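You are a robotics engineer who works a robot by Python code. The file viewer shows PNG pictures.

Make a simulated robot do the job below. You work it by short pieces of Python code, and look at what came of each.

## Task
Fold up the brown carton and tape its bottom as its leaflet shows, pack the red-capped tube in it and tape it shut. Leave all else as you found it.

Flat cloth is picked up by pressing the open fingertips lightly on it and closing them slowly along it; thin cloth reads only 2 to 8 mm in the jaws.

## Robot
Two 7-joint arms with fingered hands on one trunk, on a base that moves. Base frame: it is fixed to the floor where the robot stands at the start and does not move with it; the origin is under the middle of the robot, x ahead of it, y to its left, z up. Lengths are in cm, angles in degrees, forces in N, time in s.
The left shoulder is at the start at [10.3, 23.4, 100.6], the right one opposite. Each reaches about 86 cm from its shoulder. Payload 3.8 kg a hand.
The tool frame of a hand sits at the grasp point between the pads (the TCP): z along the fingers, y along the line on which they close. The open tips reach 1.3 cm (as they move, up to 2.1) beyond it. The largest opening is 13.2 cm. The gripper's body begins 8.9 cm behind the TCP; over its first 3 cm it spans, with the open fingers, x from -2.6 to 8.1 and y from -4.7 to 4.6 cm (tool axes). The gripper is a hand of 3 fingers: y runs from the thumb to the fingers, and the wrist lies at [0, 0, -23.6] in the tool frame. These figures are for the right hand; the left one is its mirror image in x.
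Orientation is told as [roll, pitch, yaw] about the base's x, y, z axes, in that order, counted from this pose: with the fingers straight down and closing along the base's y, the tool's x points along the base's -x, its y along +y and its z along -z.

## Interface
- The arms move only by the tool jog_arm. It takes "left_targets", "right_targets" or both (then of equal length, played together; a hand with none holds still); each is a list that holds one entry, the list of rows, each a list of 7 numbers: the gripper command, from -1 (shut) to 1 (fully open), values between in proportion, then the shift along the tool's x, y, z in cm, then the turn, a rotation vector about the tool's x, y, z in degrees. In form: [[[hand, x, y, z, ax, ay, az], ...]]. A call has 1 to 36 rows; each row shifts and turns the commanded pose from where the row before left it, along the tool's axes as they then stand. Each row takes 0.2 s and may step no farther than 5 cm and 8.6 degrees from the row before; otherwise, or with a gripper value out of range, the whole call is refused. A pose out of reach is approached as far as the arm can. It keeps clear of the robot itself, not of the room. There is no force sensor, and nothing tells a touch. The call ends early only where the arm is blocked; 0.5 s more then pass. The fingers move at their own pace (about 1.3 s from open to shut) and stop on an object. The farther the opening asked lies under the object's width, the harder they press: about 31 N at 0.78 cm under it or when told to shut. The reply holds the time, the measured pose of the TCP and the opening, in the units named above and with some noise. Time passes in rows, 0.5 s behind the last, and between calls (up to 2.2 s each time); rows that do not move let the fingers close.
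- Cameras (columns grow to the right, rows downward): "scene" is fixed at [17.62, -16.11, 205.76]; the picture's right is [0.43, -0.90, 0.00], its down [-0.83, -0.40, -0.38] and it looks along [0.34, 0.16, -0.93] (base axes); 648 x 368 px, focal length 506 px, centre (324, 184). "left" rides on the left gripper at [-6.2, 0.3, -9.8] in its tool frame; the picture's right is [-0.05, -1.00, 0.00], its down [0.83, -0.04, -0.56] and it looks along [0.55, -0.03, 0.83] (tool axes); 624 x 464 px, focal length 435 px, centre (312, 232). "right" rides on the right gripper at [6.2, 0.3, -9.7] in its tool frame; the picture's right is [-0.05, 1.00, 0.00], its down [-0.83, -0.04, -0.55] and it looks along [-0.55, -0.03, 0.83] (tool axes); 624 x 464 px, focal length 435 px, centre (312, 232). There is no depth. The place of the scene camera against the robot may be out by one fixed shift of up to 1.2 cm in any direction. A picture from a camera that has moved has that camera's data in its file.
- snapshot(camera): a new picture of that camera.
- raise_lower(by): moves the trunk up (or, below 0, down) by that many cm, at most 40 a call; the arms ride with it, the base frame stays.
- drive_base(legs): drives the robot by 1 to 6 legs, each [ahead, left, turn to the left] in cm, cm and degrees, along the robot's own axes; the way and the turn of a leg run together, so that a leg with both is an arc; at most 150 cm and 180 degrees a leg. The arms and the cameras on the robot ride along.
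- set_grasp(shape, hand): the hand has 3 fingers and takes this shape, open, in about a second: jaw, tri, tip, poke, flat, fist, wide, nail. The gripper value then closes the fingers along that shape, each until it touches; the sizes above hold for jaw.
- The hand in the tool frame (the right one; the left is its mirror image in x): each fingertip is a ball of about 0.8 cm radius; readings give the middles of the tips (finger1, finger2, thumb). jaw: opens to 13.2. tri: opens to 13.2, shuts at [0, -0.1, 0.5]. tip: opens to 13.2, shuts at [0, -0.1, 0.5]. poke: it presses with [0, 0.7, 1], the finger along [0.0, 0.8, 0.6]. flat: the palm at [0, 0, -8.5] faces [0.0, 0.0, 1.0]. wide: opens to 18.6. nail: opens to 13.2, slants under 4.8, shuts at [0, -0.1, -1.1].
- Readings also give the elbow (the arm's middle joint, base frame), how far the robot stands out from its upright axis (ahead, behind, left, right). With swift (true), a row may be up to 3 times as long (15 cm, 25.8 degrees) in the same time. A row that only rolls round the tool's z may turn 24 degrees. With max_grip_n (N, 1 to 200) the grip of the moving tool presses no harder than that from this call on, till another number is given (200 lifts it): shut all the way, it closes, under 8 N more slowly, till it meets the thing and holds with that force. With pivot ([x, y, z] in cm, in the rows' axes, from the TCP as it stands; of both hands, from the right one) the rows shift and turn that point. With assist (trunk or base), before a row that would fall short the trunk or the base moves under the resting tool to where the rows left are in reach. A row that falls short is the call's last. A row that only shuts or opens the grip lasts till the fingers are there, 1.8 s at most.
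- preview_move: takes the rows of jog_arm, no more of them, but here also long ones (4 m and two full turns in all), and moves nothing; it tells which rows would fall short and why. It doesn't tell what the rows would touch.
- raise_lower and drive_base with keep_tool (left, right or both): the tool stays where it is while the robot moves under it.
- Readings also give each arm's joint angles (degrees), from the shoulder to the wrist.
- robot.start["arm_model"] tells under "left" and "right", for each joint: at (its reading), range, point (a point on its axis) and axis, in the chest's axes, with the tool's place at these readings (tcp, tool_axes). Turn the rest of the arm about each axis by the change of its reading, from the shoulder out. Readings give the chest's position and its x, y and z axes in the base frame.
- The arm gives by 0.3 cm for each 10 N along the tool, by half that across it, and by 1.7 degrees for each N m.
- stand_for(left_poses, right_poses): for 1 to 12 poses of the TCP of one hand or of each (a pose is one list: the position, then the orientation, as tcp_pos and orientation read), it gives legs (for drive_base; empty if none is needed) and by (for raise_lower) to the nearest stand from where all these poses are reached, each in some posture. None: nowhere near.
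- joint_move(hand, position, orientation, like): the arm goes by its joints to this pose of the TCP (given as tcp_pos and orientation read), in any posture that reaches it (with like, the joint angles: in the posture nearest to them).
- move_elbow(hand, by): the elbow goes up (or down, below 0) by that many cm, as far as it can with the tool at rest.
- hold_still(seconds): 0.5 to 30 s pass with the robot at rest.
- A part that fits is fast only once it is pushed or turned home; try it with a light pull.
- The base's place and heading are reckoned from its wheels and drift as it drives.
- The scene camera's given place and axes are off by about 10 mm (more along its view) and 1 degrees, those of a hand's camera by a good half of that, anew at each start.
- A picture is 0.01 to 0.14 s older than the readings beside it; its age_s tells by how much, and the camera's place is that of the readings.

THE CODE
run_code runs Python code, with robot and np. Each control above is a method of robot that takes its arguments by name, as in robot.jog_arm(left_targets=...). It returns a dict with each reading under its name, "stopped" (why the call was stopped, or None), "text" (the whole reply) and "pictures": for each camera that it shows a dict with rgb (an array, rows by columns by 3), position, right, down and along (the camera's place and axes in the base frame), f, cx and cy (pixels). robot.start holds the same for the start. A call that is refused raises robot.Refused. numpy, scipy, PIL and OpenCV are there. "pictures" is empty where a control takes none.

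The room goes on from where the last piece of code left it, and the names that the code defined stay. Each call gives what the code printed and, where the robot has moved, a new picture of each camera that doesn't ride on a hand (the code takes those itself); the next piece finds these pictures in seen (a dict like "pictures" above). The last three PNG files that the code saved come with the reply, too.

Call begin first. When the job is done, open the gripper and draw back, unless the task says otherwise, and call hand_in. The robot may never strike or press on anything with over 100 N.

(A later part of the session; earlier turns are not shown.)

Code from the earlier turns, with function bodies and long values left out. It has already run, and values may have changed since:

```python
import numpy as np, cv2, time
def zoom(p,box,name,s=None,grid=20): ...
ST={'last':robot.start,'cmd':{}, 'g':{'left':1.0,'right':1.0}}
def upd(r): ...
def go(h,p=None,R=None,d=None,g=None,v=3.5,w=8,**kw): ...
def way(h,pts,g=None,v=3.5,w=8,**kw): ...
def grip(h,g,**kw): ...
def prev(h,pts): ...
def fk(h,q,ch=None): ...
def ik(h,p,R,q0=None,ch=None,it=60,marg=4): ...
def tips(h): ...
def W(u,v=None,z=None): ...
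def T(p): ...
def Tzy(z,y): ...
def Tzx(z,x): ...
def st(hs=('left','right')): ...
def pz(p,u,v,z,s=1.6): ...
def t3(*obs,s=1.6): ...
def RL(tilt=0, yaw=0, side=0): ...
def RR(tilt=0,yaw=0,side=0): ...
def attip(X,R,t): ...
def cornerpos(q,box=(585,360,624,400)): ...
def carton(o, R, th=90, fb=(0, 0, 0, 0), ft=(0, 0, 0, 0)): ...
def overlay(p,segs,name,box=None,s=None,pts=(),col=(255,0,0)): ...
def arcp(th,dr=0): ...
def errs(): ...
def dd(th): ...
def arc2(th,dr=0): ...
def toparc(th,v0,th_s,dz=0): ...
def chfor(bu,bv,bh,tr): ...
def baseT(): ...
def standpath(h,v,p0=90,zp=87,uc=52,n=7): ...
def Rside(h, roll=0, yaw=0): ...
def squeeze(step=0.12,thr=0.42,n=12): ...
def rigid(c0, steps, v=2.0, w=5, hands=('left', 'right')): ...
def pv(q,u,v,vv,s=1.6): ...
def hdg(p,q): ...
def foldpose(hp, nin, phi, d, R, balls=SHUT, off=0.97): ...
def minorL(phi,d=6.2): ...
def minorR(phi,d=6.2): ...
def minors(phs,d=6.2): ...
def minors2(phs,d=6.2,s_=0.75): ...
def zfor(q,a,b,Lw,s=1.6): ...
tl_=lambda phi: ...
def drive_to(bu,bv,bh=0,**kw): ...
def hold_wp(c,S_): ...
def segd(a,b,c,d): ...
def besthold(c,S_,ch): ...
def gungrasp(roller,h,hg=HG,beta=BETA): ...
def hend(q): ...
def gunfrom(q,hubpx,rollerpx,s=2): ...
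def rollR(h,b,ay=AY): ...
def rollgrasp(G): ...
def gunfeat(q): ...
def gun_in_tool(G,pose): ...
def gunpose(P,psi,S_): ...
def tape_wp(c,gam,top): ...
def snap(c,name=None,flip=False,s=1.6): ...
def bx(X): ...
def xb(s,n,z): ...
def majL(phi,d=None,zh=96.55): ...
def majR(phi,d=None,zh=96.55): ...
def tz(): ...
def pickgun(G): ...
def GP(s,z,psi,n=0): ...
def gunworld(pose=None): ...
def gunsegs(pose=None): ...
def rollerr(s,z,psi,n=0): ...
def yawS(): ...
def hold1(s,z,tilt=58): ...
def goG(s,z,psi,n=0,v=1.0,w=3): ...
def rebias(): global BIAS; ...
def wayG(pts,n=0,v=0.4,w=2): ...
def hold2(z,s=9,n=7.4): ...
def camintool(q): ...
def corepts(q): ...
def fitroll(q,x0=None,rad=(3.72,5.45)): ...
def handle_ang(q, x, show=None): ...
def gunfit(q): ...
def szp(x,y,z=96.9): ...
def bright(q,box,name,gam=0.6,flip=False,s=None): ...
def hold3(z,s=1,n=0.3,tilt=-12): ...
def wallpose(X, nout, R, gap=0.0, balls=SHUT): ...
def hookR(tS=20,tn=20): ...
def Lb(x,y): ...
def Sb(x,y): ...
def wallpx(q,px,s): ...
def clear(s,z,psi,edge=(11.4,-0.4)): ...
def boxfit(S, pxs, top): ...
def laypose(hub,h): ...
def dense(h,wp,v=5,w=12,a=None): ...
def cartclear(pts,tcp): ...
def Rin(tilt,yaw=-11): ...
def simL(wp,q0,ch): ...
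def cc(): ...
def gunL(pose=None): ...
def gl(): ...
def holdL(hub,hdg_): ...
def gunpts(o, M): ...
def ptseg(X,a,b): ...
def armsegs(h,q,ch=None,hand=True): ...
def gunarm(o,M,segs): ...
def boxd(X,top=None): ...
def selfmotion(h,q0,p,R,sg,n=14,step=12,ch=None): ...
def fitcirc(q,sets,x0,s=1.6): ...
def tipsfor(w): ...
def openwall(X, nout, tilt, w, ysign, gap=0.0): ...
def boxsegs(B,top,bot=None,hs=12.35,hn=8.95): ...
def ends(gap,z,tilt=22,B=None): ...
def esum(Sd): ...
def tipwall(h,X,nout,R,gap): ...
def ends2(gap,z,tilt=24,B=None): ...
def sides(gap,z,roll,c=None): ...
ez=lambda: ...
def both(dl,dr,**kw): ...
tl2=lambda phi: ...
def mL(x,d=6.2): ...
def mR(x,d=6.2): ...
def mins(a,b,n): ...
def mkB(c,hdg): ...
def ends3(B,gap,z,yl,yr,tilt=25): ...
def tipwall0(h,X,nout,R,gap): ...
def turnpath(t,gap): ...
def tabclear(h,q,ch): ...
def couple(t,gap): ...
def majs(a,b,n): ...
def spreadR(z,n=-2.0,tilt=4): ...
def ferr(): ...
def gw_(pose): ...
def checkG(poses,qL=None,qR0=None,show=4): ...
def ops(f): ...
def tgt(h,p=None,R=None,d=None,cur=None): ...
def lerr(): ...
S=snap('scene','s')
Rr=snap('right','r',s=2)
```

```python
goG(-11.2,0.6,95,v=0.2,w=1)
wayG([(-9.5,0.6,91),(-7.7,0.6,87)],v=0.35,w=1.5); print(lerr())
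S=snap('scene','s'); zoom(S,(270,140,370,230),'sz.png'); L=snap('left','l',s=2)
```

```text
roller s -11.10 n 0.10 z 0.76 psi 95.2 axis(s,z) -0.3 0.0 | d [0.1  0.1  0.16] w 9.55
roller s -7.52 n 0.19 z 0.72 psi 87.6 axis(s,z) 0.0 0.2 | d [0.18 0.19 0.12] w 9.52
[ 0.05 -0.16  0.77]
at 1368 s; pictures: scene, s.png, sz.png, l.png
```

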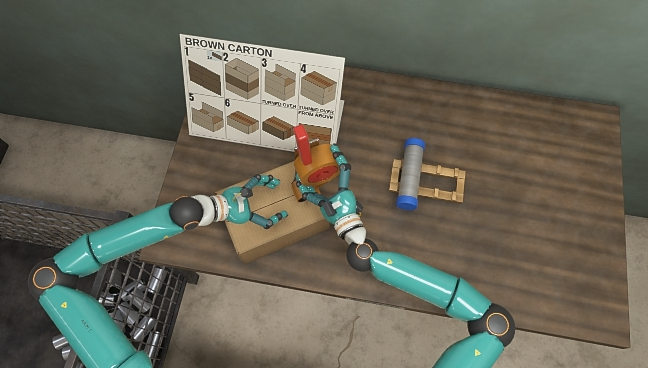

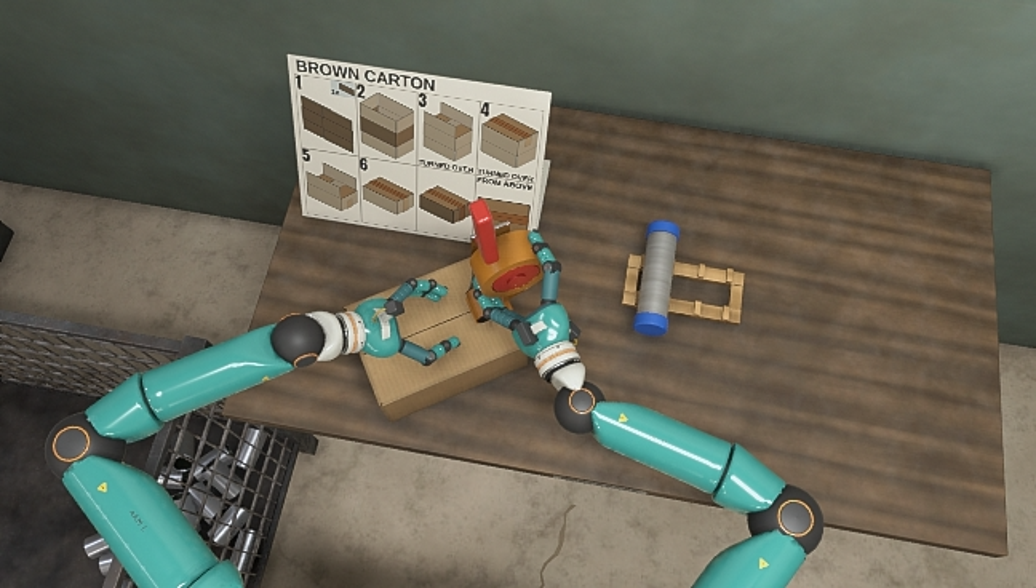

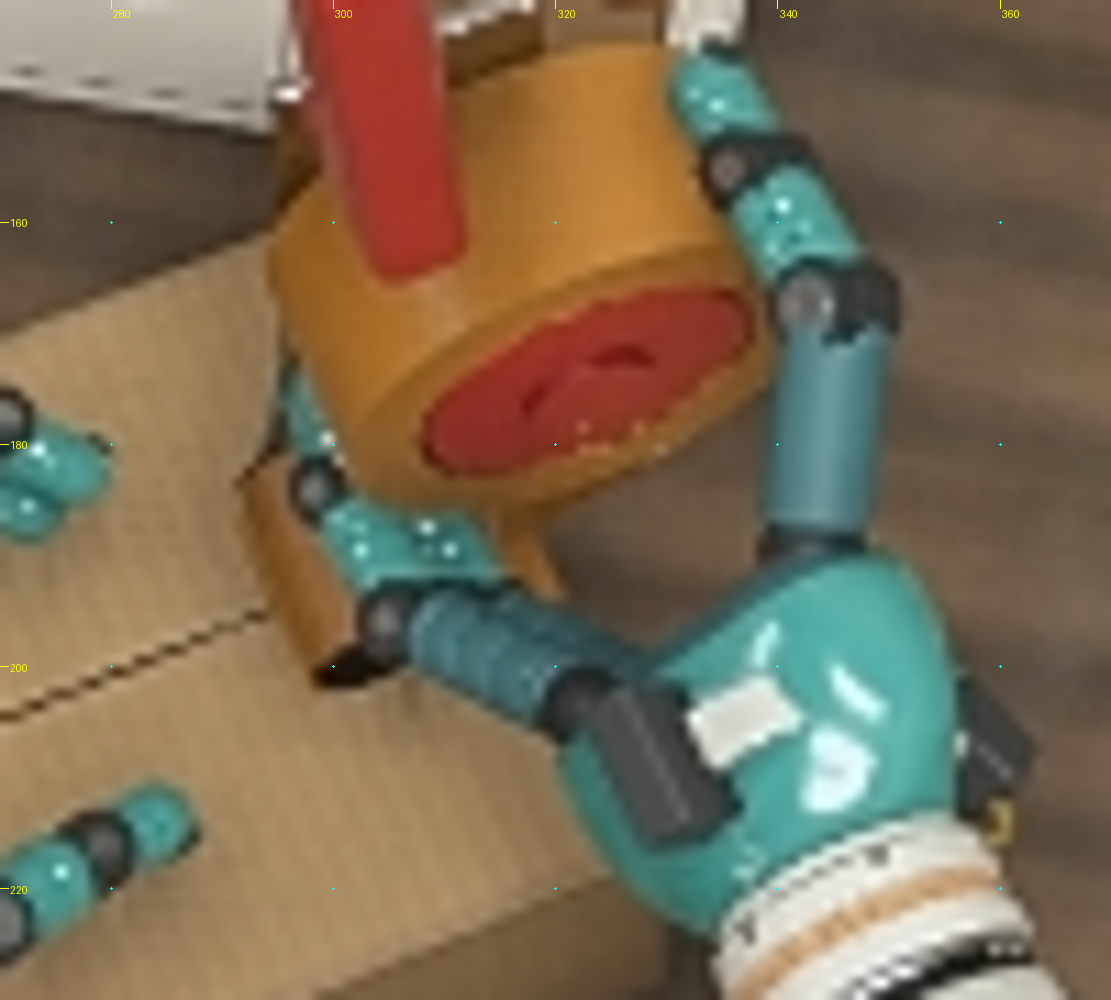

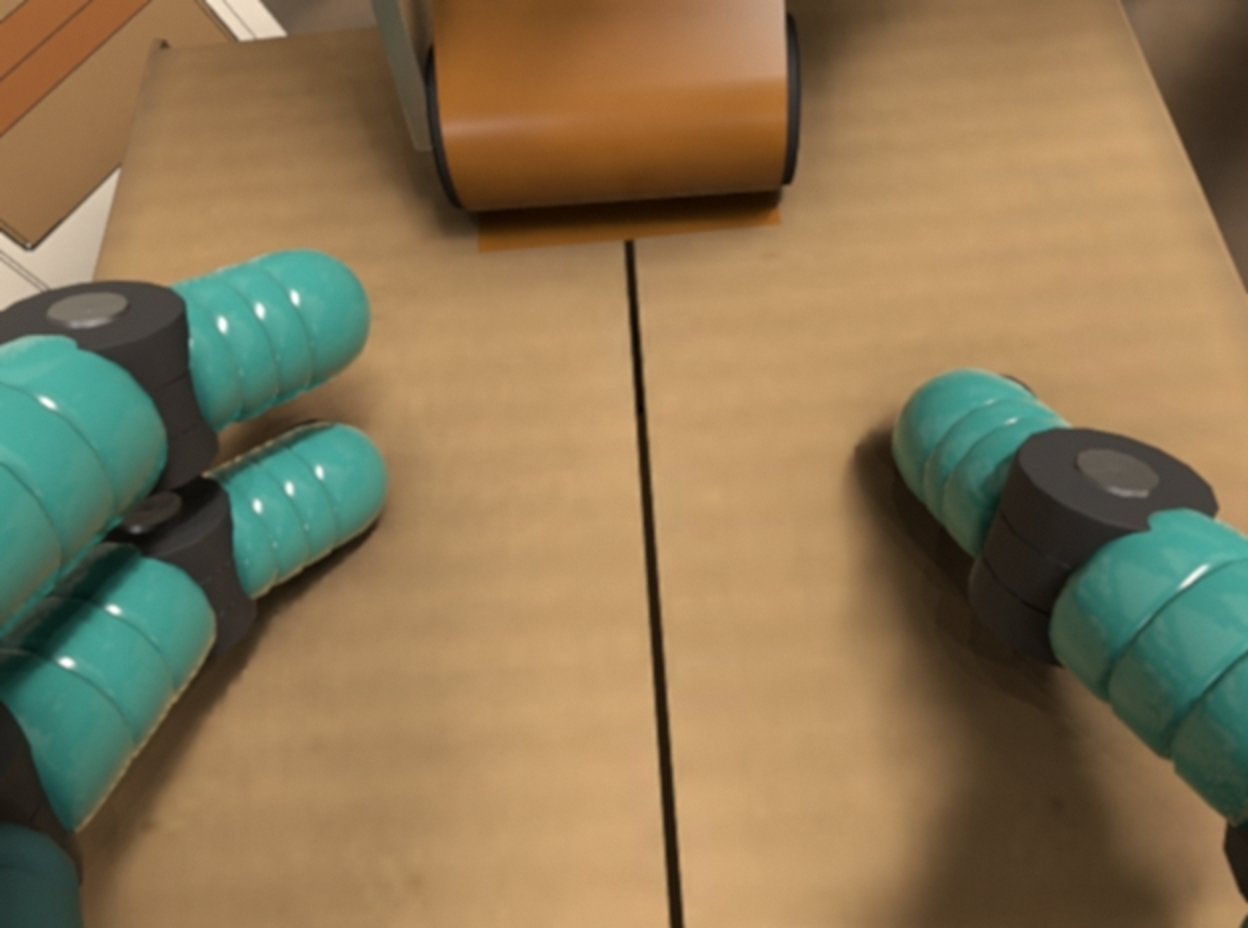

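```python
go('left',*hold1(-2,1.5),v=0.8); print(rollerr(-7.7,0.6,87))
go('left',*hold1(7.5,1.5),v=2.5); go('left',*hold1(7.5,0),v=0.6); go('left',*hold1(7.5,-0.6),v=0.3); print(lerr(),np.round([bx(T(t)) for t in tips('left')[1:]],2).tolist()); print(rollerr(-7.7,0.6,87)); st()
q=checkG([GP(*x) for x in [(-7.7,0.6,87),(-2,0.6,80),(1,0.6,76),(3,0.6,72)]],show=1)
L=snap('left','l',s=2)
```

```text
roller s -7.52 n 0.22 z 0.71 psi 87.6 axis(s,z) 0.1 0.1 | d [0.18 0.22 0.11]
[ 0.01 -0.09  0.49] [[7.42, 4.12, 89.17], [7.49, -4.02, 89.33]]
roller s -7.48 n 0.22 z 0.72 psi 87.7 axis(s,z) 0.1 0.3 | d [0.22 0.22 0.12]
L T [49.01 10.67 90.05] z [ 0.48 -0.7  -0.52] y [0.86 0.5  0.11] w 6.3 | err [-0.08 -0.05  0.49] 0.9 | q [  92  104  -59  123  -57   26 -125] elb [ 14.  45. 106.]
R T [ 61.19  -5.93 100.54] z [0.8  0.59 0.01] y [-0.42  0.57 -0.7 ] w 9.52 | err [0.09 0.18 0.05] 0.7 | q [111  62 -70 114   0 -41 -45] elb [ 33. -48. 100.]
0 [111  62 -70 114   1 -41 -45] ik 0.0 0.0 gunL 9 RL 15 box -3 tab 8 blue 15 fore 16 own 12
1 [116  54 -74 118   2 -53 -51] ik 0.0 0.0 gunL 3 RL 9 box -3 tab 8 blue 21 fore 17 own 12
2 [119  49 -75 118   2 -60 -55] ik 0.0 0.0 gunL 0 RL 6 box -3 tab 8 blue 24 fore 18 own 12
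3 [121  45 -76 118   3 -64 -58] ik 0.0 0.0 gunL -2 RL 4 box -3 tab 8 blue 25 fore 18 own 12
at 1372 s; pictures: scene, l.png
```

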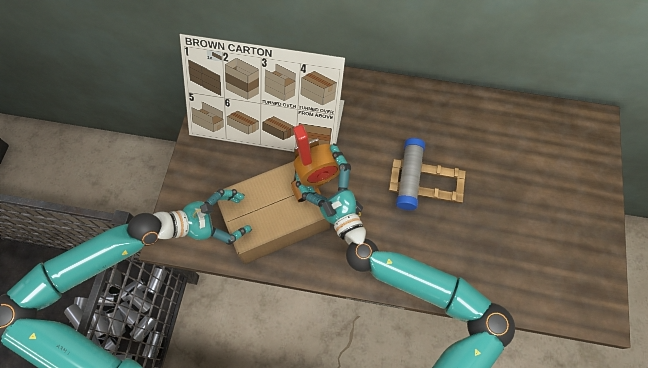

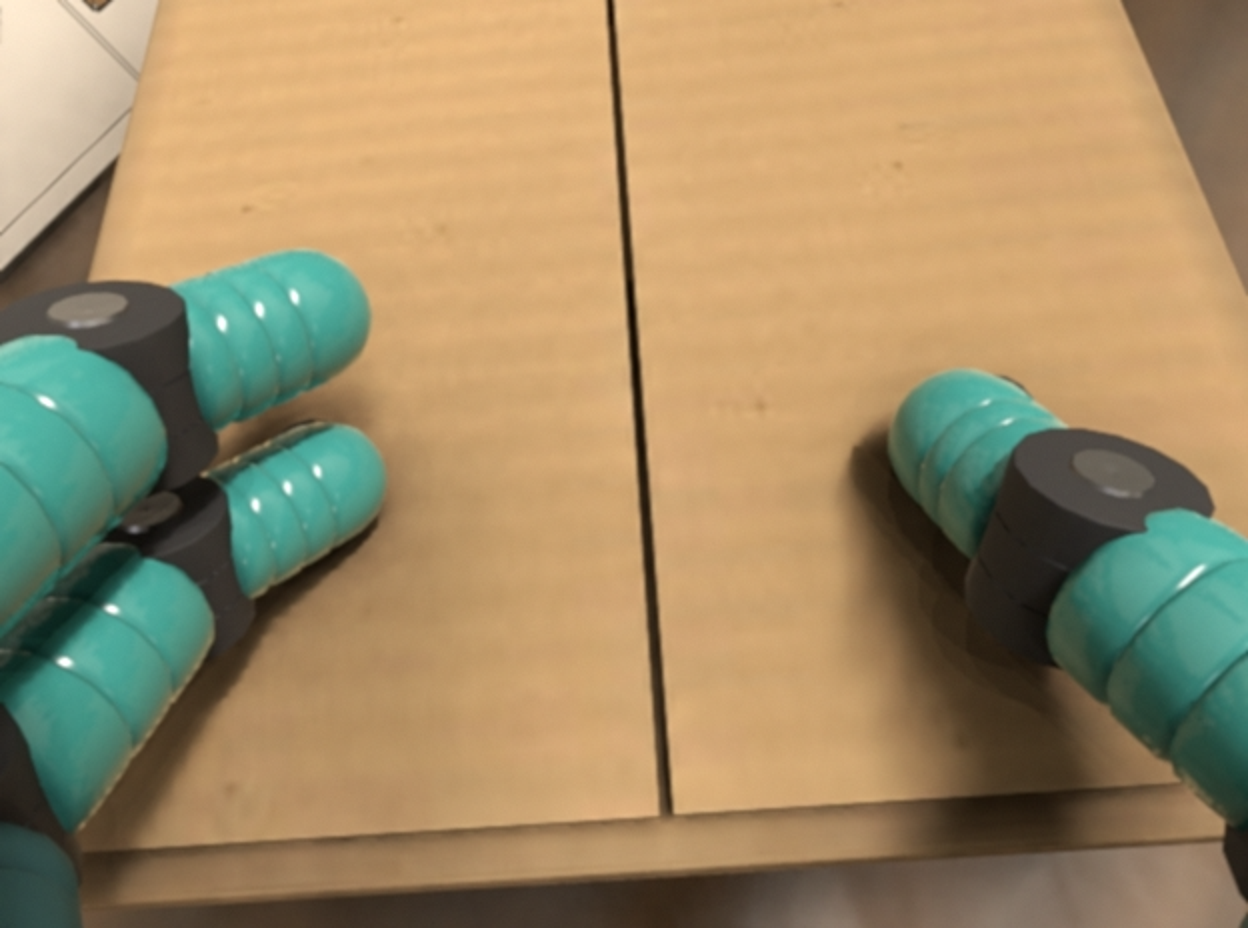

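```python
print([np.round(bx(pz(L,*p,z,2)),2) for p,z in (((609,2),88.55),((666,815),88.55),((90,851),88.55),((1170,784),88.55),((668,873),88.1),((100,903),88.1),((1215,842),88.1))])
for a_,b_ in ((-7.7,-3),(-3,1.5)):
    wayG([(b_,0.6,np.interp(b_,[-7.7,1.5],[87,77]))],n=-0.1,v=0.5,w=1.5); print(lerr())
S=snap('scene','s'); zoom(S,(210,140,370,270),'sz.png'); L=snap('left','l',s=2)
```

```text
[array([-2.08, -0.07, 88.55]), array([11.83, -0.14, 88.55]), array([11.86,  6.85, 88.55]), array([11.81, -5.9 , 88.55]), array([12.45, -0.1 , 88.1 ]), array([12.44,  6.9 , 88.1 ]), array([12.44, -6.44, 88.1 ])]
roller s -3.15 n 0.26 z 0.63 psi 81.9 axis(s,z) -0.2 0.1 | d [-0.15  0.36  0.03] w 9.52
[ 0.1  -0.04  0.47]
roller s 1.65 n -0.06 z 0.71 psi 76.9 axis(s,z) -0.4 0.2 | d [0.15 0.04 0.11] w 9.53
[ 0.09 -0.03  0.47]
at 1377 s; pictures: scene, s.png, sz.png, l.png
```

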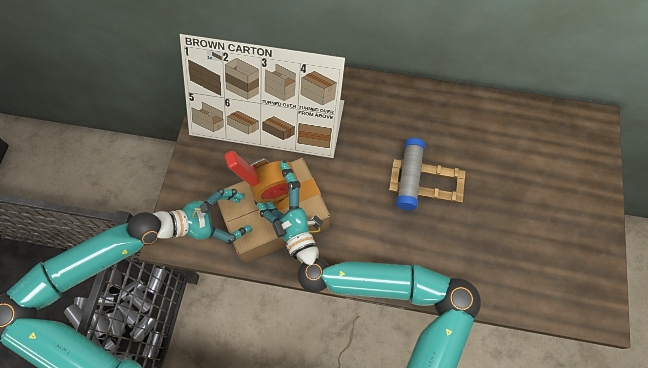

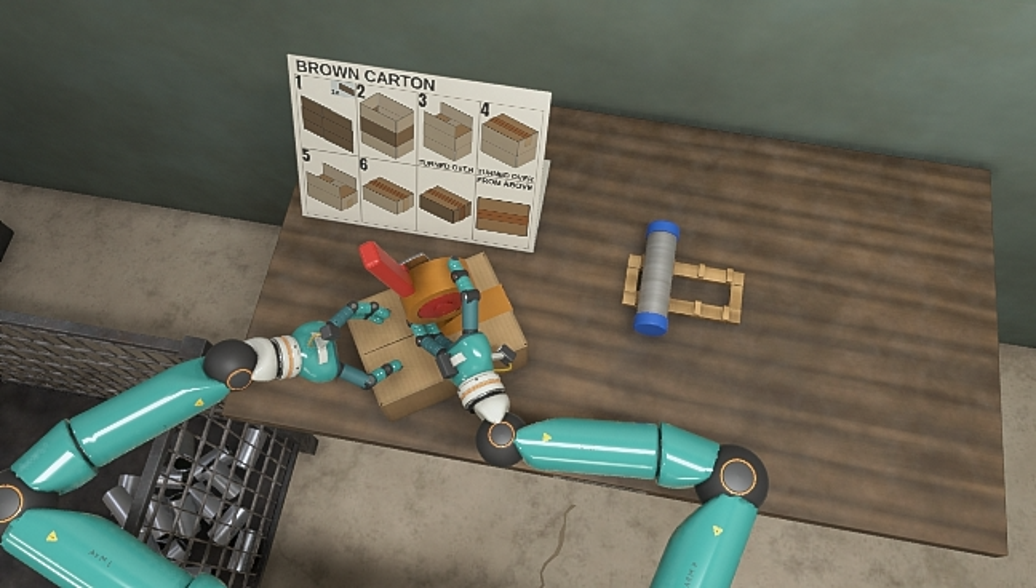

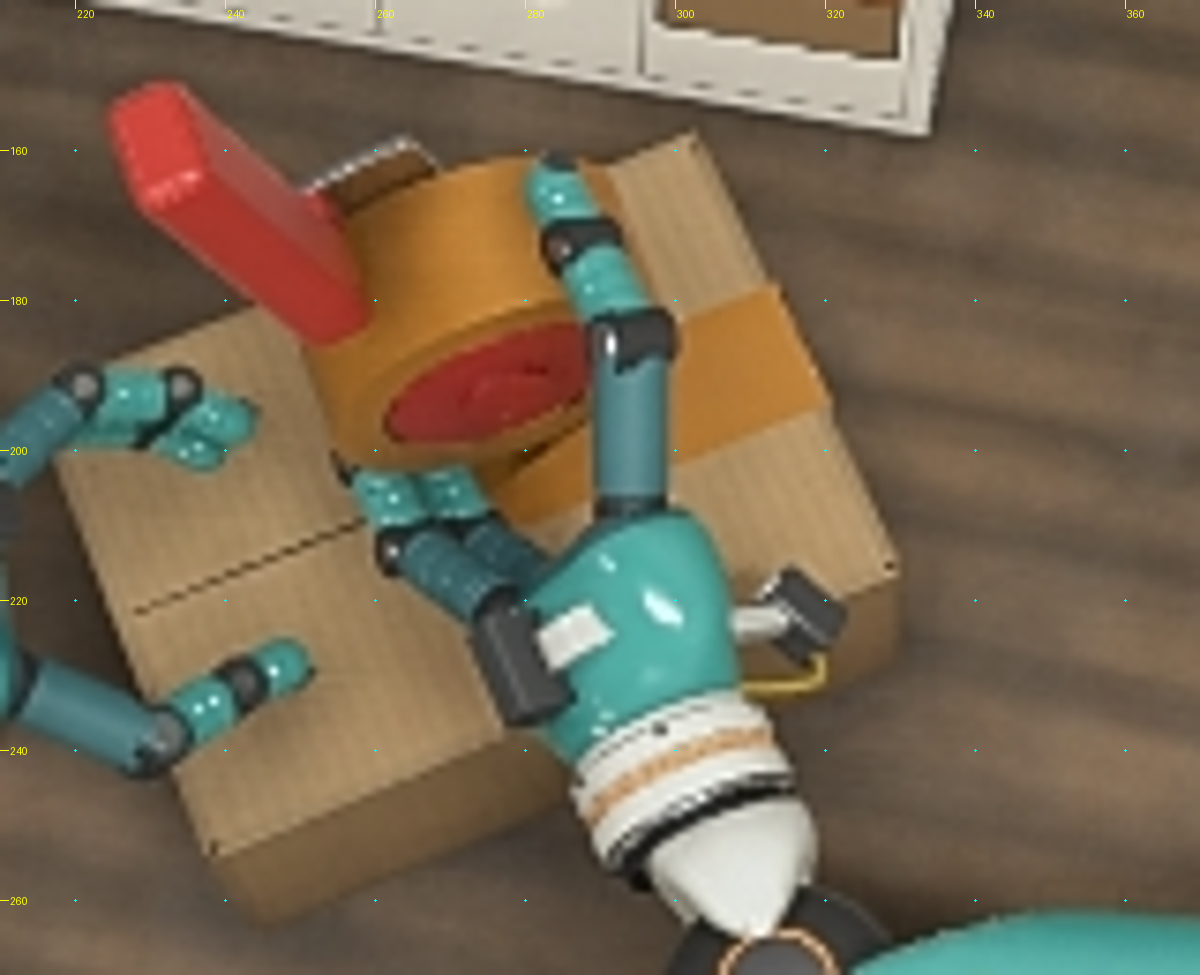

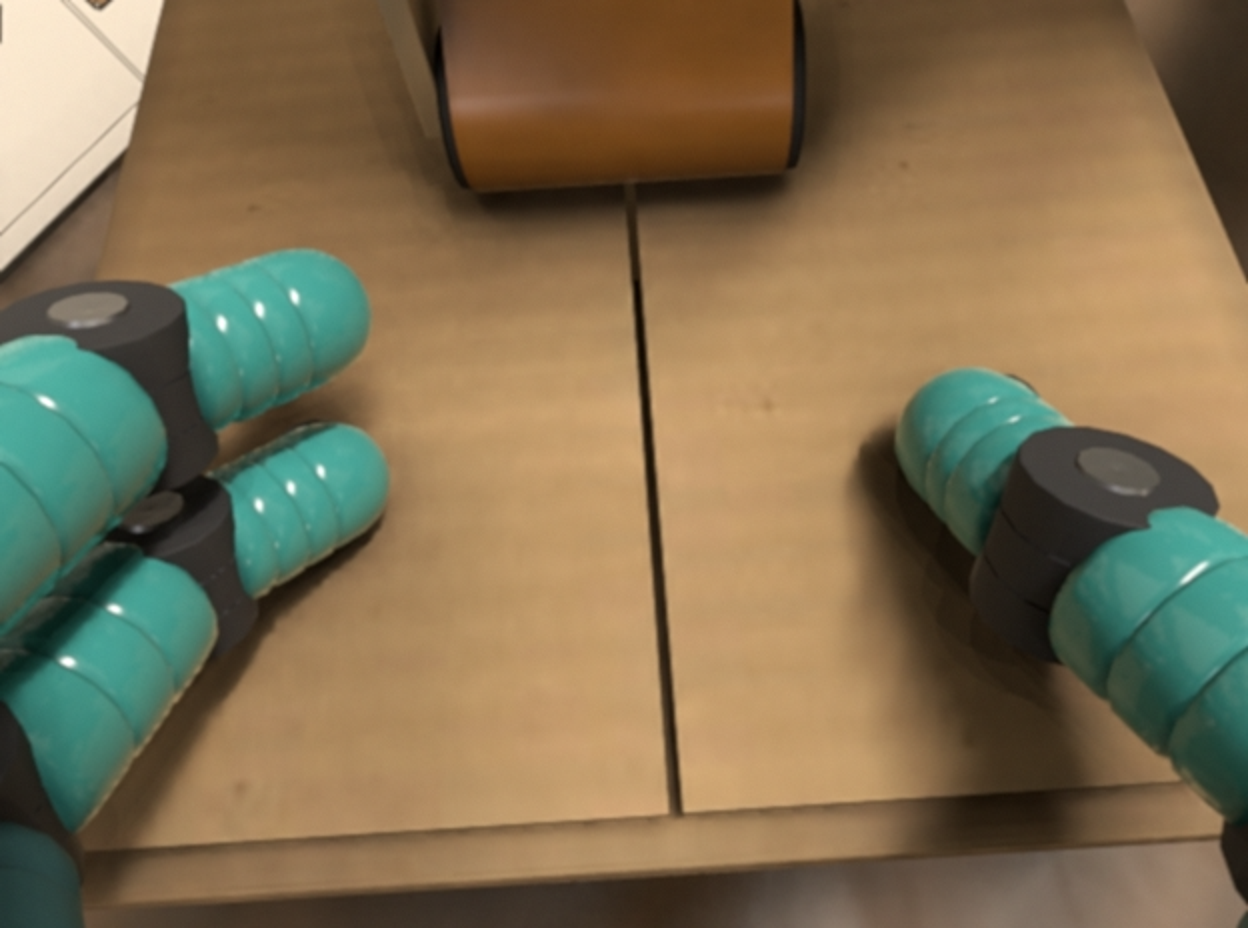

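```python
from PIL import Image
ims=[]
for s_ in (1.5,2.0,2.5,3.0):
    goG(s_,0.45,77-(s_-1.5)*1.5,n=-0.05,v=0.25,w=1); q_=snap('left','l',s=1); ims.append(q_['rgb'][0:170,170:450])
im=np.vstack([np.hstack(ims[:2]),np.hstack(ims[2:])]); Image.fromarray(im).resize((1120,680),Image.BICUBIC).save('m.png')
```

```text
roller s 1.62 n -0.03 z 0.69 psi 76.9 axis(s,z) -0.2 0.3 | d [0.12 0.02 0.24] w 9.53
roller s 1.98 n 0.01 z 0.60 psi 76.0 axis(s,z) -0.1 0.3 | d [-0.02  0.06  0.15] w 9.53
roller s 2.47 n 0.13 z 0.64 psi 75.3 axis(s,z) -0.2 0.5 | d [-0.03  0.18  0.19] w 9.53
roller s 2.91 n 0.19 z 0.59 psi 74.7 axis(s,z) -0.2 0.3 | d [-0.09  0.24  0.14] w 9.53
at 1381 s; pictures: scene, l.png, m.png
```

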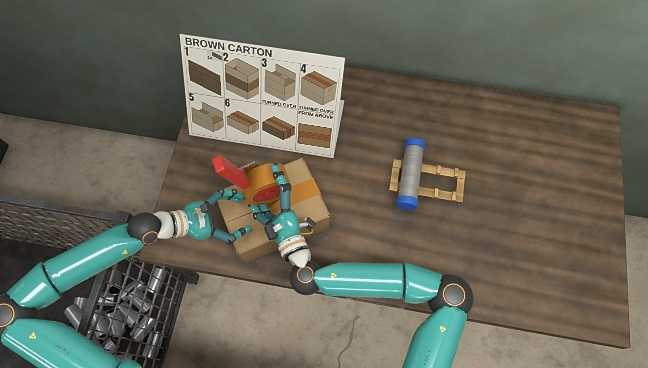

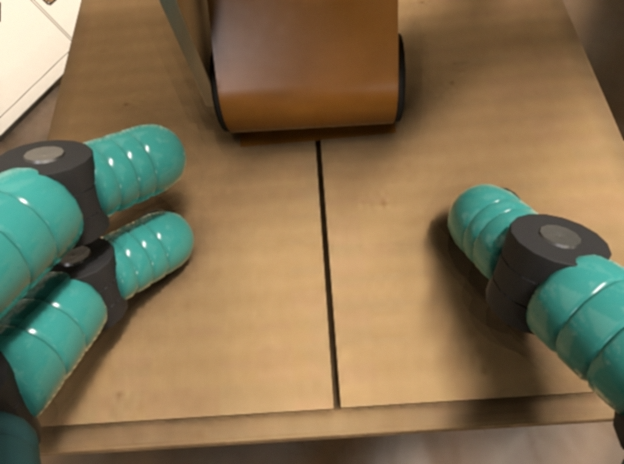

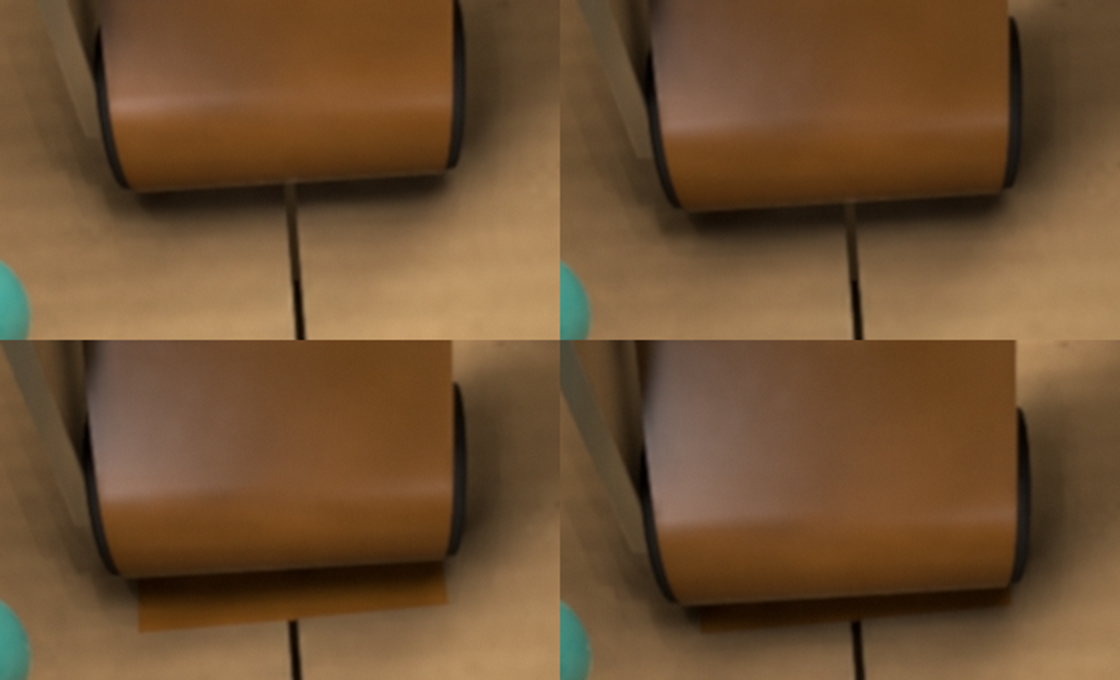

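```python
sweep=[(3,0.5,74.7),(7,0.5,66),(11.5,0.5,60),(12.5,1.1,45),(13.2,0.6,28),(13.7,0,10),(13.8,-0.7,-4),(13.2,-6.7,-4)]
qL=np.array(ST['last']['left_joint angles'])
def leftq(poses,q=None):
    q=np.array(ST['last']['left_joint angles']) if q is None else q; out=[]
    for p_,R_ in poses:
        r=ik('left',p_,R_,q); q=r[0]; out.append((q,r[1],r[2]))
    return out
def clr(q,gs): sl=armsegs('left',q); return [round(float(gunarm(*gw_(GP(*g)),sl))) for g in gs]
for name,park in (('A',(W([36,50,112]),RL(50,-20))),('B',(W([32,52,112]),RL(55,0))),('C',(W([42,48,118]),RL(55,-20)))):
    pl=dense('left',[hold1(12,6),(W([42,32,105]),RL(55,-40)),park],v=4,w=8); qs=leftq(pl); q=qs[-1][0]
    print(name,np.round(q),'ikmax',round(max(x[1] for x in qs),1),'elbow',np.round(bx(T(fk('left',q)[2][3]))),clr(q,sweep),'path',min(clr(x[0],sweep[:1])[0] for x in qs))
for nm,hp in (('h2',hold2(-0.6,7.5,1.2)),('h3 1',hold3(-0.7,1,0.3)),('h3 -1',hold3(-0.7,-1,0.2))):
    pl=dense('left',[(hp[0]+[0,0,18],hp[1]),hp],a=park,v=4,w=8); qs=leftq(pl,q)
    print(nm,np.round(qs[-1][0]),'ikmax',round(max(x[1] for x in qs),1),'elbow',np.round(bx(T(fk('left',qs[-1][0])[2][3]))),'path',min(clr(x[0],[sweep[6]])[0] for x in qs),clr(qs[-1][0],[sweep[6],sweep[7],(14.5,-6.6,15),(14.5,-6.6,30),(14.5,-6.6,42),(13,-6.6,51)]))
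```

```text
A [ 115.  136.  -59.   81.  -46.   81. -124.] ikmax 0.0 elbow [ 65. -24. 111.] [36, 28, 21, 14, 11, 14, 21, 26] path 1
B [143. 143. -67.  98. -71.  82. -98.] ikmax 0.0 elbow [ 68. -26. 104.] [38, 31, 23, 16, 12, 15, 21, 26] path 1
C [ 107.  123.  -40.   71.  -52.   83. -117.] ikmax 0.0 elbow [ 62. -18. 112.] [32, 25, 19, 14, 14, 20, 23, 26] path 1
h2 [128.  78. -83.  90. -54.  81.  29.] ikmax 0.0 elbow [ 42.  -3. 109.] path 0 [0, 4, 4, 1, -2, -5]
h3 1 [ 142.   56. -101.   74.  -53.   89.  -12.] ikmax 0.0 elbow [ 30.  -5. 113.] path 6 [6, 8, 9, 8, 3, 0]
h3 -1 [ 144.   52. -105.   69.  -50.   88.  -14.] ikmax 0.0 elbow [ 27.  -5. 114.] path 8 [8, 9, 11, 9, 5, 1]
at 1381 s; pictures: none, as the robot has not moved
```

```python
PARK=(W([36,50,112]),RL(50,-20))
go('left',*hold1(8,1.5),v=0.8); print(rollerr(3,0.45,74.7))
way('left',[hold1(13,6),(W([42,32,105]),RL(55,-40)),PARK],v=3.5,w=7); grip('left',-1); st()
print(clr(np.array(ST['last']['left_joint angles']),sweep))
q=checkG([GP(*x) for x in sweep],show=1)
wayG([(7,0.5,67)],n=-0.1,v=0.5,w=1.5)
S=snap('scene','s'); zoom(S,(190,140,350,270),'sz.png')
```

```text
roller s 2.92 n 0.19 z 0.59 psi 74.9 axis(s,z) -0.1 0.3 | d [-0.08  0.19  0.14]
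L T [ 35.98  50.03 111.75] z [ 0.72 -0.26 -0.65] y [ 0.34  0.94 -0.  ] w 0.0 | err [-0.02  0.03 -0.25] 0.3 | q [  97  141  -56   80  -31   75 -133] elb [ -4.  42. 115.]
R T [ 53.72   4.74 101.33] z [0.81 0.59 0.  ] y [-0.32  0.43 -0.84] w 9.53 | err [0.2  0.02 0.11] 0.3 | q [121  46 -77 118   2 -63 -54] elb [ 37. -39. 103.]
[37, 28, 21, 14, 11, 14, 20, 26]
0 [121  46 -76 118   3 -63 -55] ik 0.0 0.0 gunL 37 RL 27 box -3 tab 8 blue 25 fore 18 own 12
1 [126  37 -79 117   4 -71 -62] ik 0.0 0.0 gunL 28 RL 22 box -3 tab 8 blue 25 fore 19 own 12
2 [130  28 -80 113   5 -77 -66] ik 0.0 0.0 gunL 21 RL 16 box -3 tab 8 blue 25 fore 20 own 12
3 [136  21 -83 109   9 -80 -77] ik 0.0 0.0 gunL 14 RL 12 box -3 tab 9 blue 28 fore 21 own 12
4 [140  14 -88 104  10 -82 -88] ik 0.0 0.0 gunL 11 RL 8 box -2 tab 8 blue 31 fore 20 own 12
5 [143   6 -93  99  12 -84 -99] ik 0.0 0.0 gunL 14 RL 6 box -2 tab 8 blue 34 fore 19 own 12
6 [ 144    1  -98   95   12  -85 -108] ik 0.0 0.0 gunL 20 RL 5 box -1 tab 7 blue 35 fore 17 own 12
7 [ 137   -2 -103   93    5  -86 -106] ik 0.0 0.0 gunL 26 RL 8 box -2 tab 1 blue 32 fore 13 own 12
roller s 6.85 n 0.18 z 0.60 psi 66.4 axis(s,z) -0.1 0.2 | d [-0.15  0.28  0.1 ] w 9.53
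at 1392 s; pictures: scene, s.png, sz.png
```

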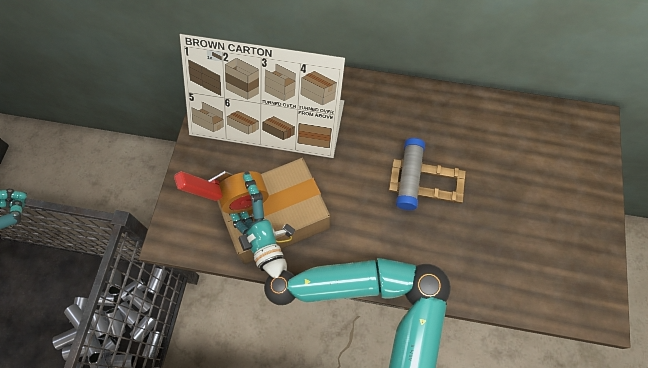

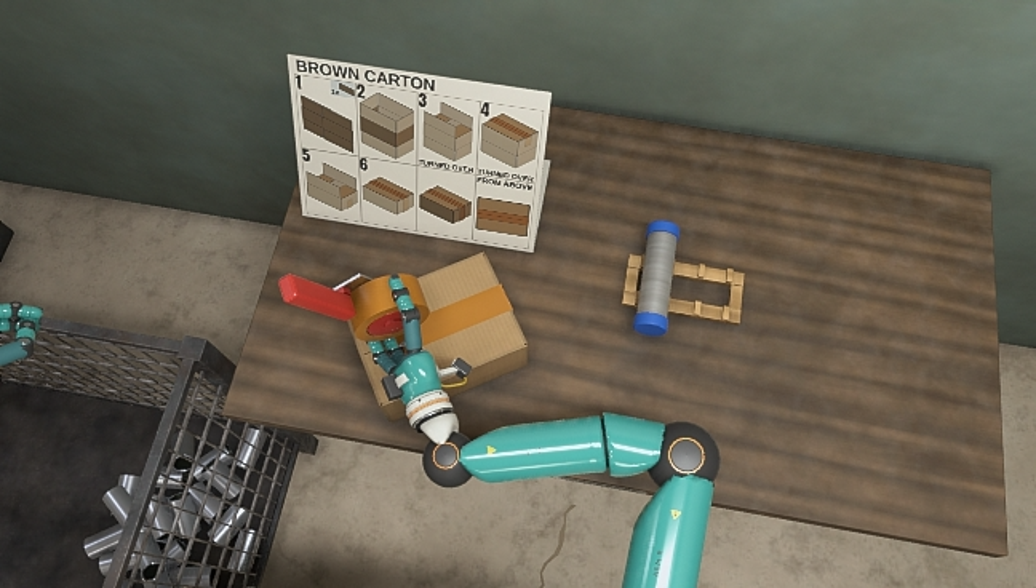

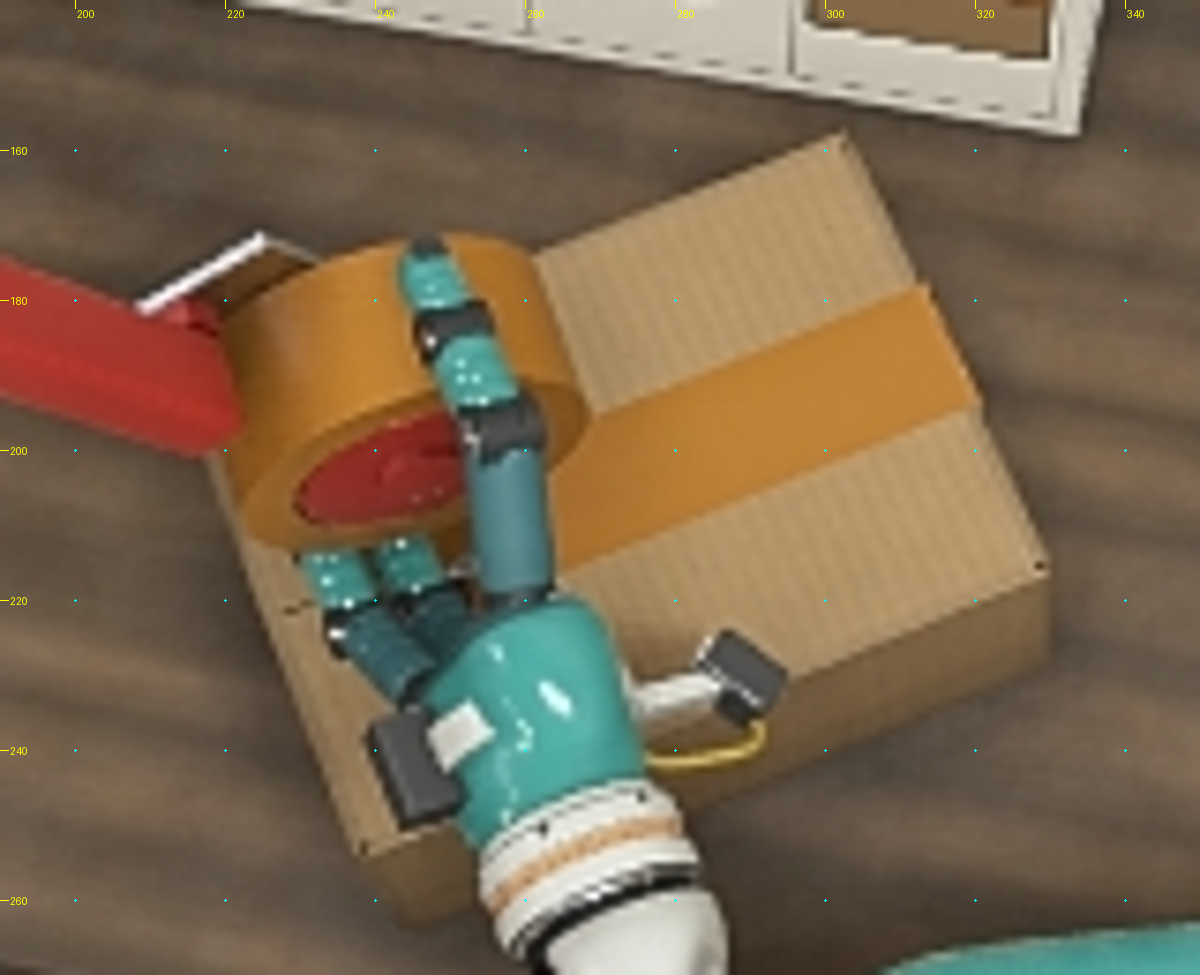

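```python
wayG([(9.5,0.55,63),(11.6,0.6,60)],n=-0.2,v=0.4,w=1.5); upd(robot.hold_still(seconds=0.5))
goG(12.1,0.85,58,n=-0.15,v=0.25,w=1)
goG(12.6,1.0,48,n=-0.1,v=0.25,w=2)
goG(13.2,0.7,32,n=-0.1,v=0.25,w=2.5); st(['right'])
Rr=snap('right','r',s=2); f=gunfit(Rr); S=snap('scene','s')
```

```text
roller s 11.45 n 0.08 z 0.63 psi 59.3 axis(s,z) -0.2 0.2 | d [-0.15  0.28  0.03] w 9.49
roller s 12.40 n 0.08 z 0.28 psi 58.1 axis(s,z) -0.2 -0.0 | d [ 0.3   0.23 -0.57] w 9.53
roller s 12.42 n 0.23 z 0.67 psi 47.5 axis(s,z) -0.1 0.1 | d [-0.18  0.33 -0.33] w 9.58
roller s 13.12 n 0.17 z 0.30 psi 31.8 axis(s,z) -0.1 -0.1 | d [-0.08  0.27 -0.4 ] w 9.58
R T [42.78 20.61 99.77] z [ 0.81  0.58 -0.02] y [ 0.09 -0.16 -0.98] w 9.58 | err [ 0.28  0.14 -0.42] 0.3 | q [142  15 -90 105  11 -82 -82] elb [ 34. -20. 109.]
roll [ 0.14 -0.01 -0.21] tilt [ 2.18 -0.95] ang 223.2 q 2.00 res 0.024
at 1408 s; pictures: scene, r.png, s.png
```

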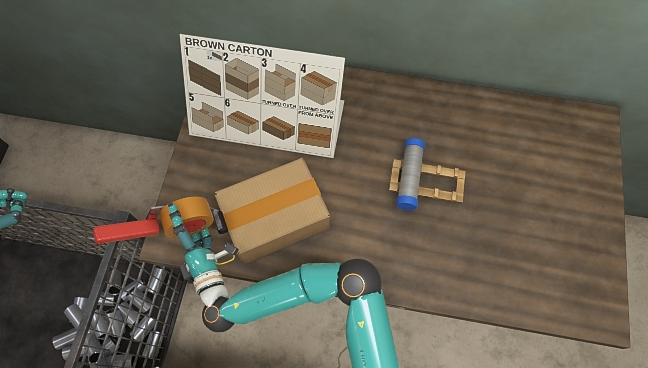

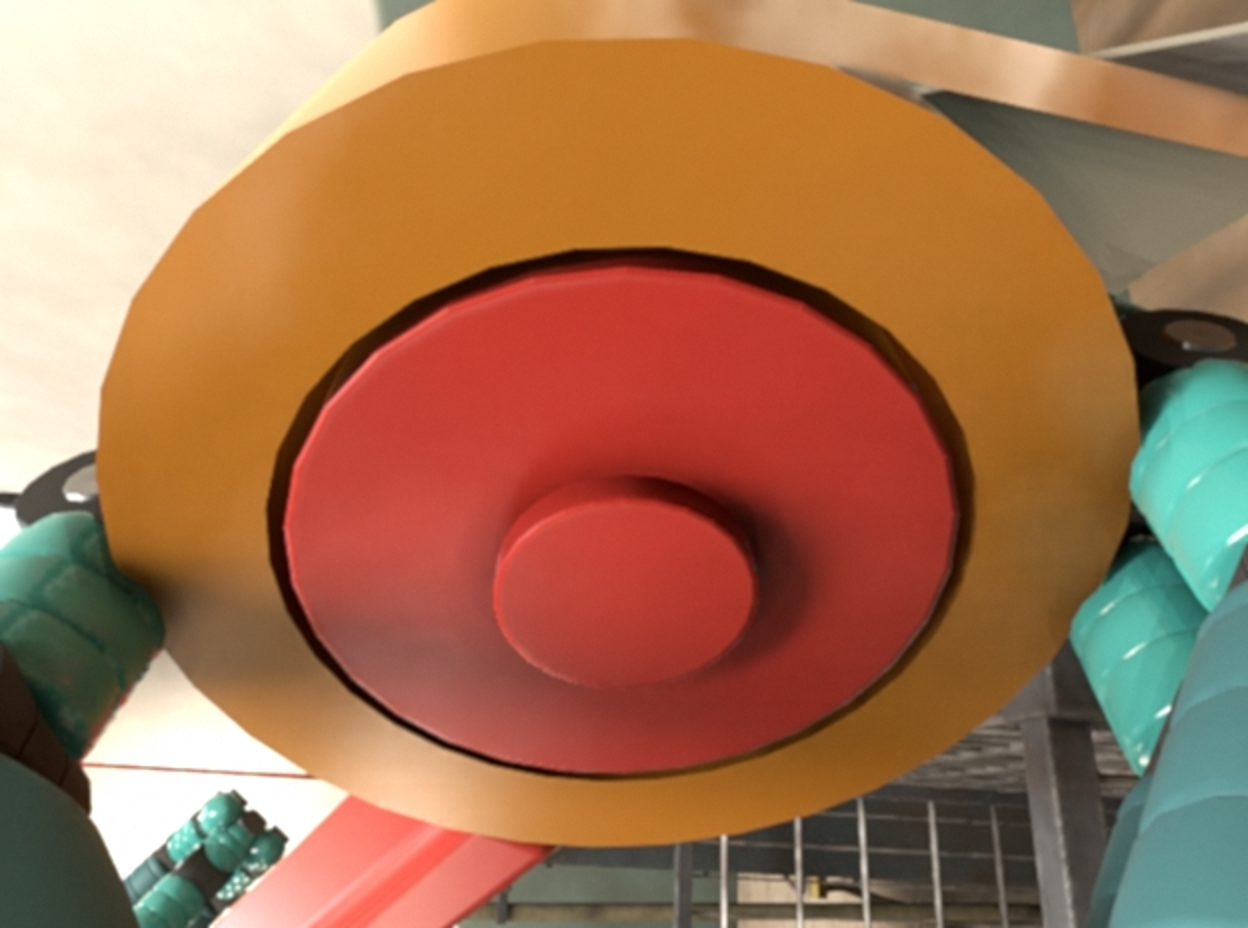

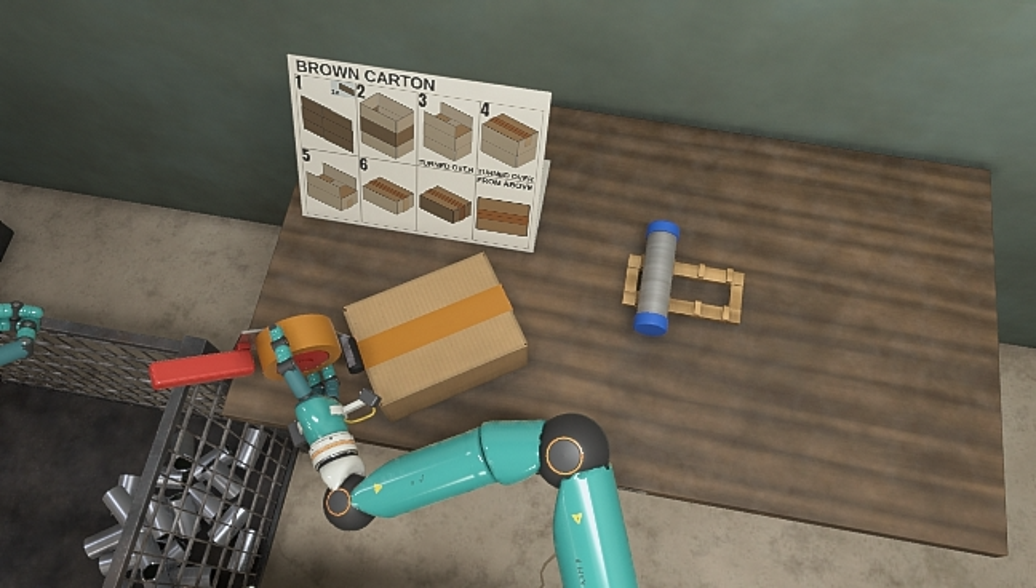

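```python
goG(13.75,0.3,15,n=-0.2,v=0.25,w=2.5); goG(13.95,-0.3,-3,n=-0.2,v=0.25,w=2.5); st(['right'])
HP=hold3(-0.6,2,0.3)
wpL=[(W([46,38,118]),RL(25,10)),(HP[0]+W([0,4,16]),HP[1]),(HP[0]+[0,0,3],HP[1])]
pl=dense('left',wpL,v=3.5,w=6); qs=leftq(pl)
sr=armsegs('right',np.array(ST['last']['right_joint angles'])); oM=gunworld()
for i,(q_,e1,e2) in enumerate(qs):
    sl=armsegs('left',q_)
    if i%2==0 or i==len(qs)-1: print(i,np.round(q_).astype(int),round(e1,1),round(e2,1),'gun %.0f'%gunarm(*oM,sl),'RL %.0f'%min(ptseg(a+(b-a)*t,c,d)-r1-r2 for a,b,r1 in sr for t in np.linspace(0,1,7) for c,d,r2 in sl),'elb',np.round(bx(sl[0][1])))
```

```text
roller s 13.71 n 0.10 z 0.00 psi 14.5 axis(s,z) -0.1 0.2 | d [-0.04  0.3  -0.3 ] w 9.58
roller s 13.92 n 0.06 z -0.72 psi -3.5 axis(s,z) -0.2 -0.3 | d [-0.03  0.26 -0.42] w 9.58
R T [39.31 25.44 93.17] z [ 0.82  0.57 -0.03] y [ 0.39 -0.6  -0.7 ] w 9.58 | err [ 0.26  0.2  -0.52] 0.6 | q [ 149   -1 -101   95   16  -83 -102] elb [ 29. -12. 110.]
0 [  95  139  -48   82  -38   76 -121] 0.0 0.0 gun 21 RL 5 elb [ 64. -25. 115.]
2 [  82  134  -27   81  -50   81 -100] 0.0 0.0 gun 20 RL 5 elb [ 61. -22. 117.]
4 [ 53 134   2  74 -55  88 -86] 0.0 0.0 gun 19 RL 6 elb [ 56. -19. 120.]
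6 [ 27 142  21  60 -52  95 -79] 0.0 0.0 gun 19 RL 7 elb [ 49. -17. 123.]
8 [ 12 143  42  60 -57 102 -64] 0.0 0.0 gun 15 RL 7 elb [ 46. -15. 122.]
10 [-10 143  76  61 -67 111 -47] 0.5 1.7 gun 11 RL 7 elb [ 43. -11. 119.]
12 [-24 143  93  67 -67 111 -30] 2.2 6.5 gun 9 RL 7 elb [ 42.  -9. 116.]
14 [-28 143  95  68 -60 111 -18] 6.5 9.3 gun 8 RL 7 elb [ 41.  -8. 115.]
16 [-33 143 100  69 -60 111 -10] 10.1 10.5 gun 6 RL 7 elb [ 41.  -7. 114.]
18 [-47 143 114  80 -68 111  -6] 11.6 7.7 gun 4 RL 5 elb [ 41.  -6. 110.]
19 [-62 143 138  87 -91 111  10] 15.8 32.2 gun 5 RL 6 elb [ 42.  -5. 107.]
at 1418 s; pictures: scene
```

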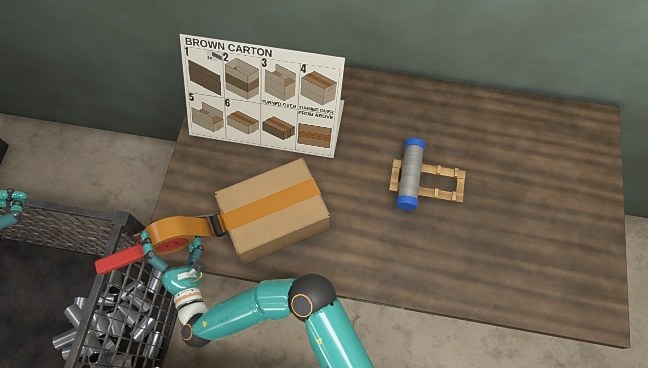

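```python
def tryL(wpL,show=3):
    pl=dense('left',wpL,v=3.5,w=6); qs=leftq(pl)
    sr=armsegs('right',np.array(ST['last']['right_joint angles'])); oM=gunworld()
    for i,(q_,e1,e2) in enumerate(qs):
        sl=armsegs('left',q_)
        if i%show==0 or i==len(qs)-1: print(i,np.round(q_).astype(int),round(e1,1),round(e2,1),'gun %.0f'%gunarm(*oM,sl),'RL %.0f'%min(ptseg(a+(b-a)*t,c,d)-r1-r2 for a,b,r1 in sr for t in np.linspace(0,1,7) for c,d,r2 in sl),'elb',np.round(bx(sl[0][1])))
    return pl
wpL=[(W([54,34,108]),RL(50,-20)),(W([57,18,104]),RL(22,10)),(HP[0]+W([1,2,7]),HP[1]),(HP[0]+[0,0,3],HP[1])]
pl=tryL(wpL); r=prev('left',wpL)
```

```text
0 [ 100  138  -54   84  -36   72 -126] 0.0 0.0 gun 20 RL 5 elb [ 64. -25. 114.]
3 [  97  128  -46   92  -48   64 -110] 0.0 0.0 gun 14 RL 5 elb [ 62. -19. 113.]
6 [ 92 110 -32  93 -69  66 -92] 0.0 0.0 gun 12 RL 5 elb [ 58. -11. 109.]
9 [109  90 -34  95 -92  91 -63] 0.0 0.0 gun 10 RL 5 elb [ 50.  -5. 107.]
12 [127  76 -53  88 -96 104 -44] 0.0 0.0 gun 11 RL 4 elb [ 41.  -3. 110.]
15 [137  67 -70  79 -84 106 -30] 0.0 0.0 gun 10 RL 4 elb [ 36.  -4. 112.]
18 [140  61 -81  71 -69 105 -19] 0.0 0.0 gun 8 RL 3 elb [ 32.  -4. 113.]
21 [139  58 -87  71 -59 100 -11] 0.0 0.0 gun 7 RL 3 elb [ 31.  -4. 112.]
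22 [138  59 -89  74 -59  97  -9] 0.0 0.0 gun 6 RL 2 elb [ 31.  -4. 112.]
every row is in reach
left fingertips at the last pose, as now bent (base frame): [[48.9, 19.7, 91.7], [47.2, 18.1, 92.2], [48.0, 19.0, 92.1]]
at 1420 s; pictures: scene
```

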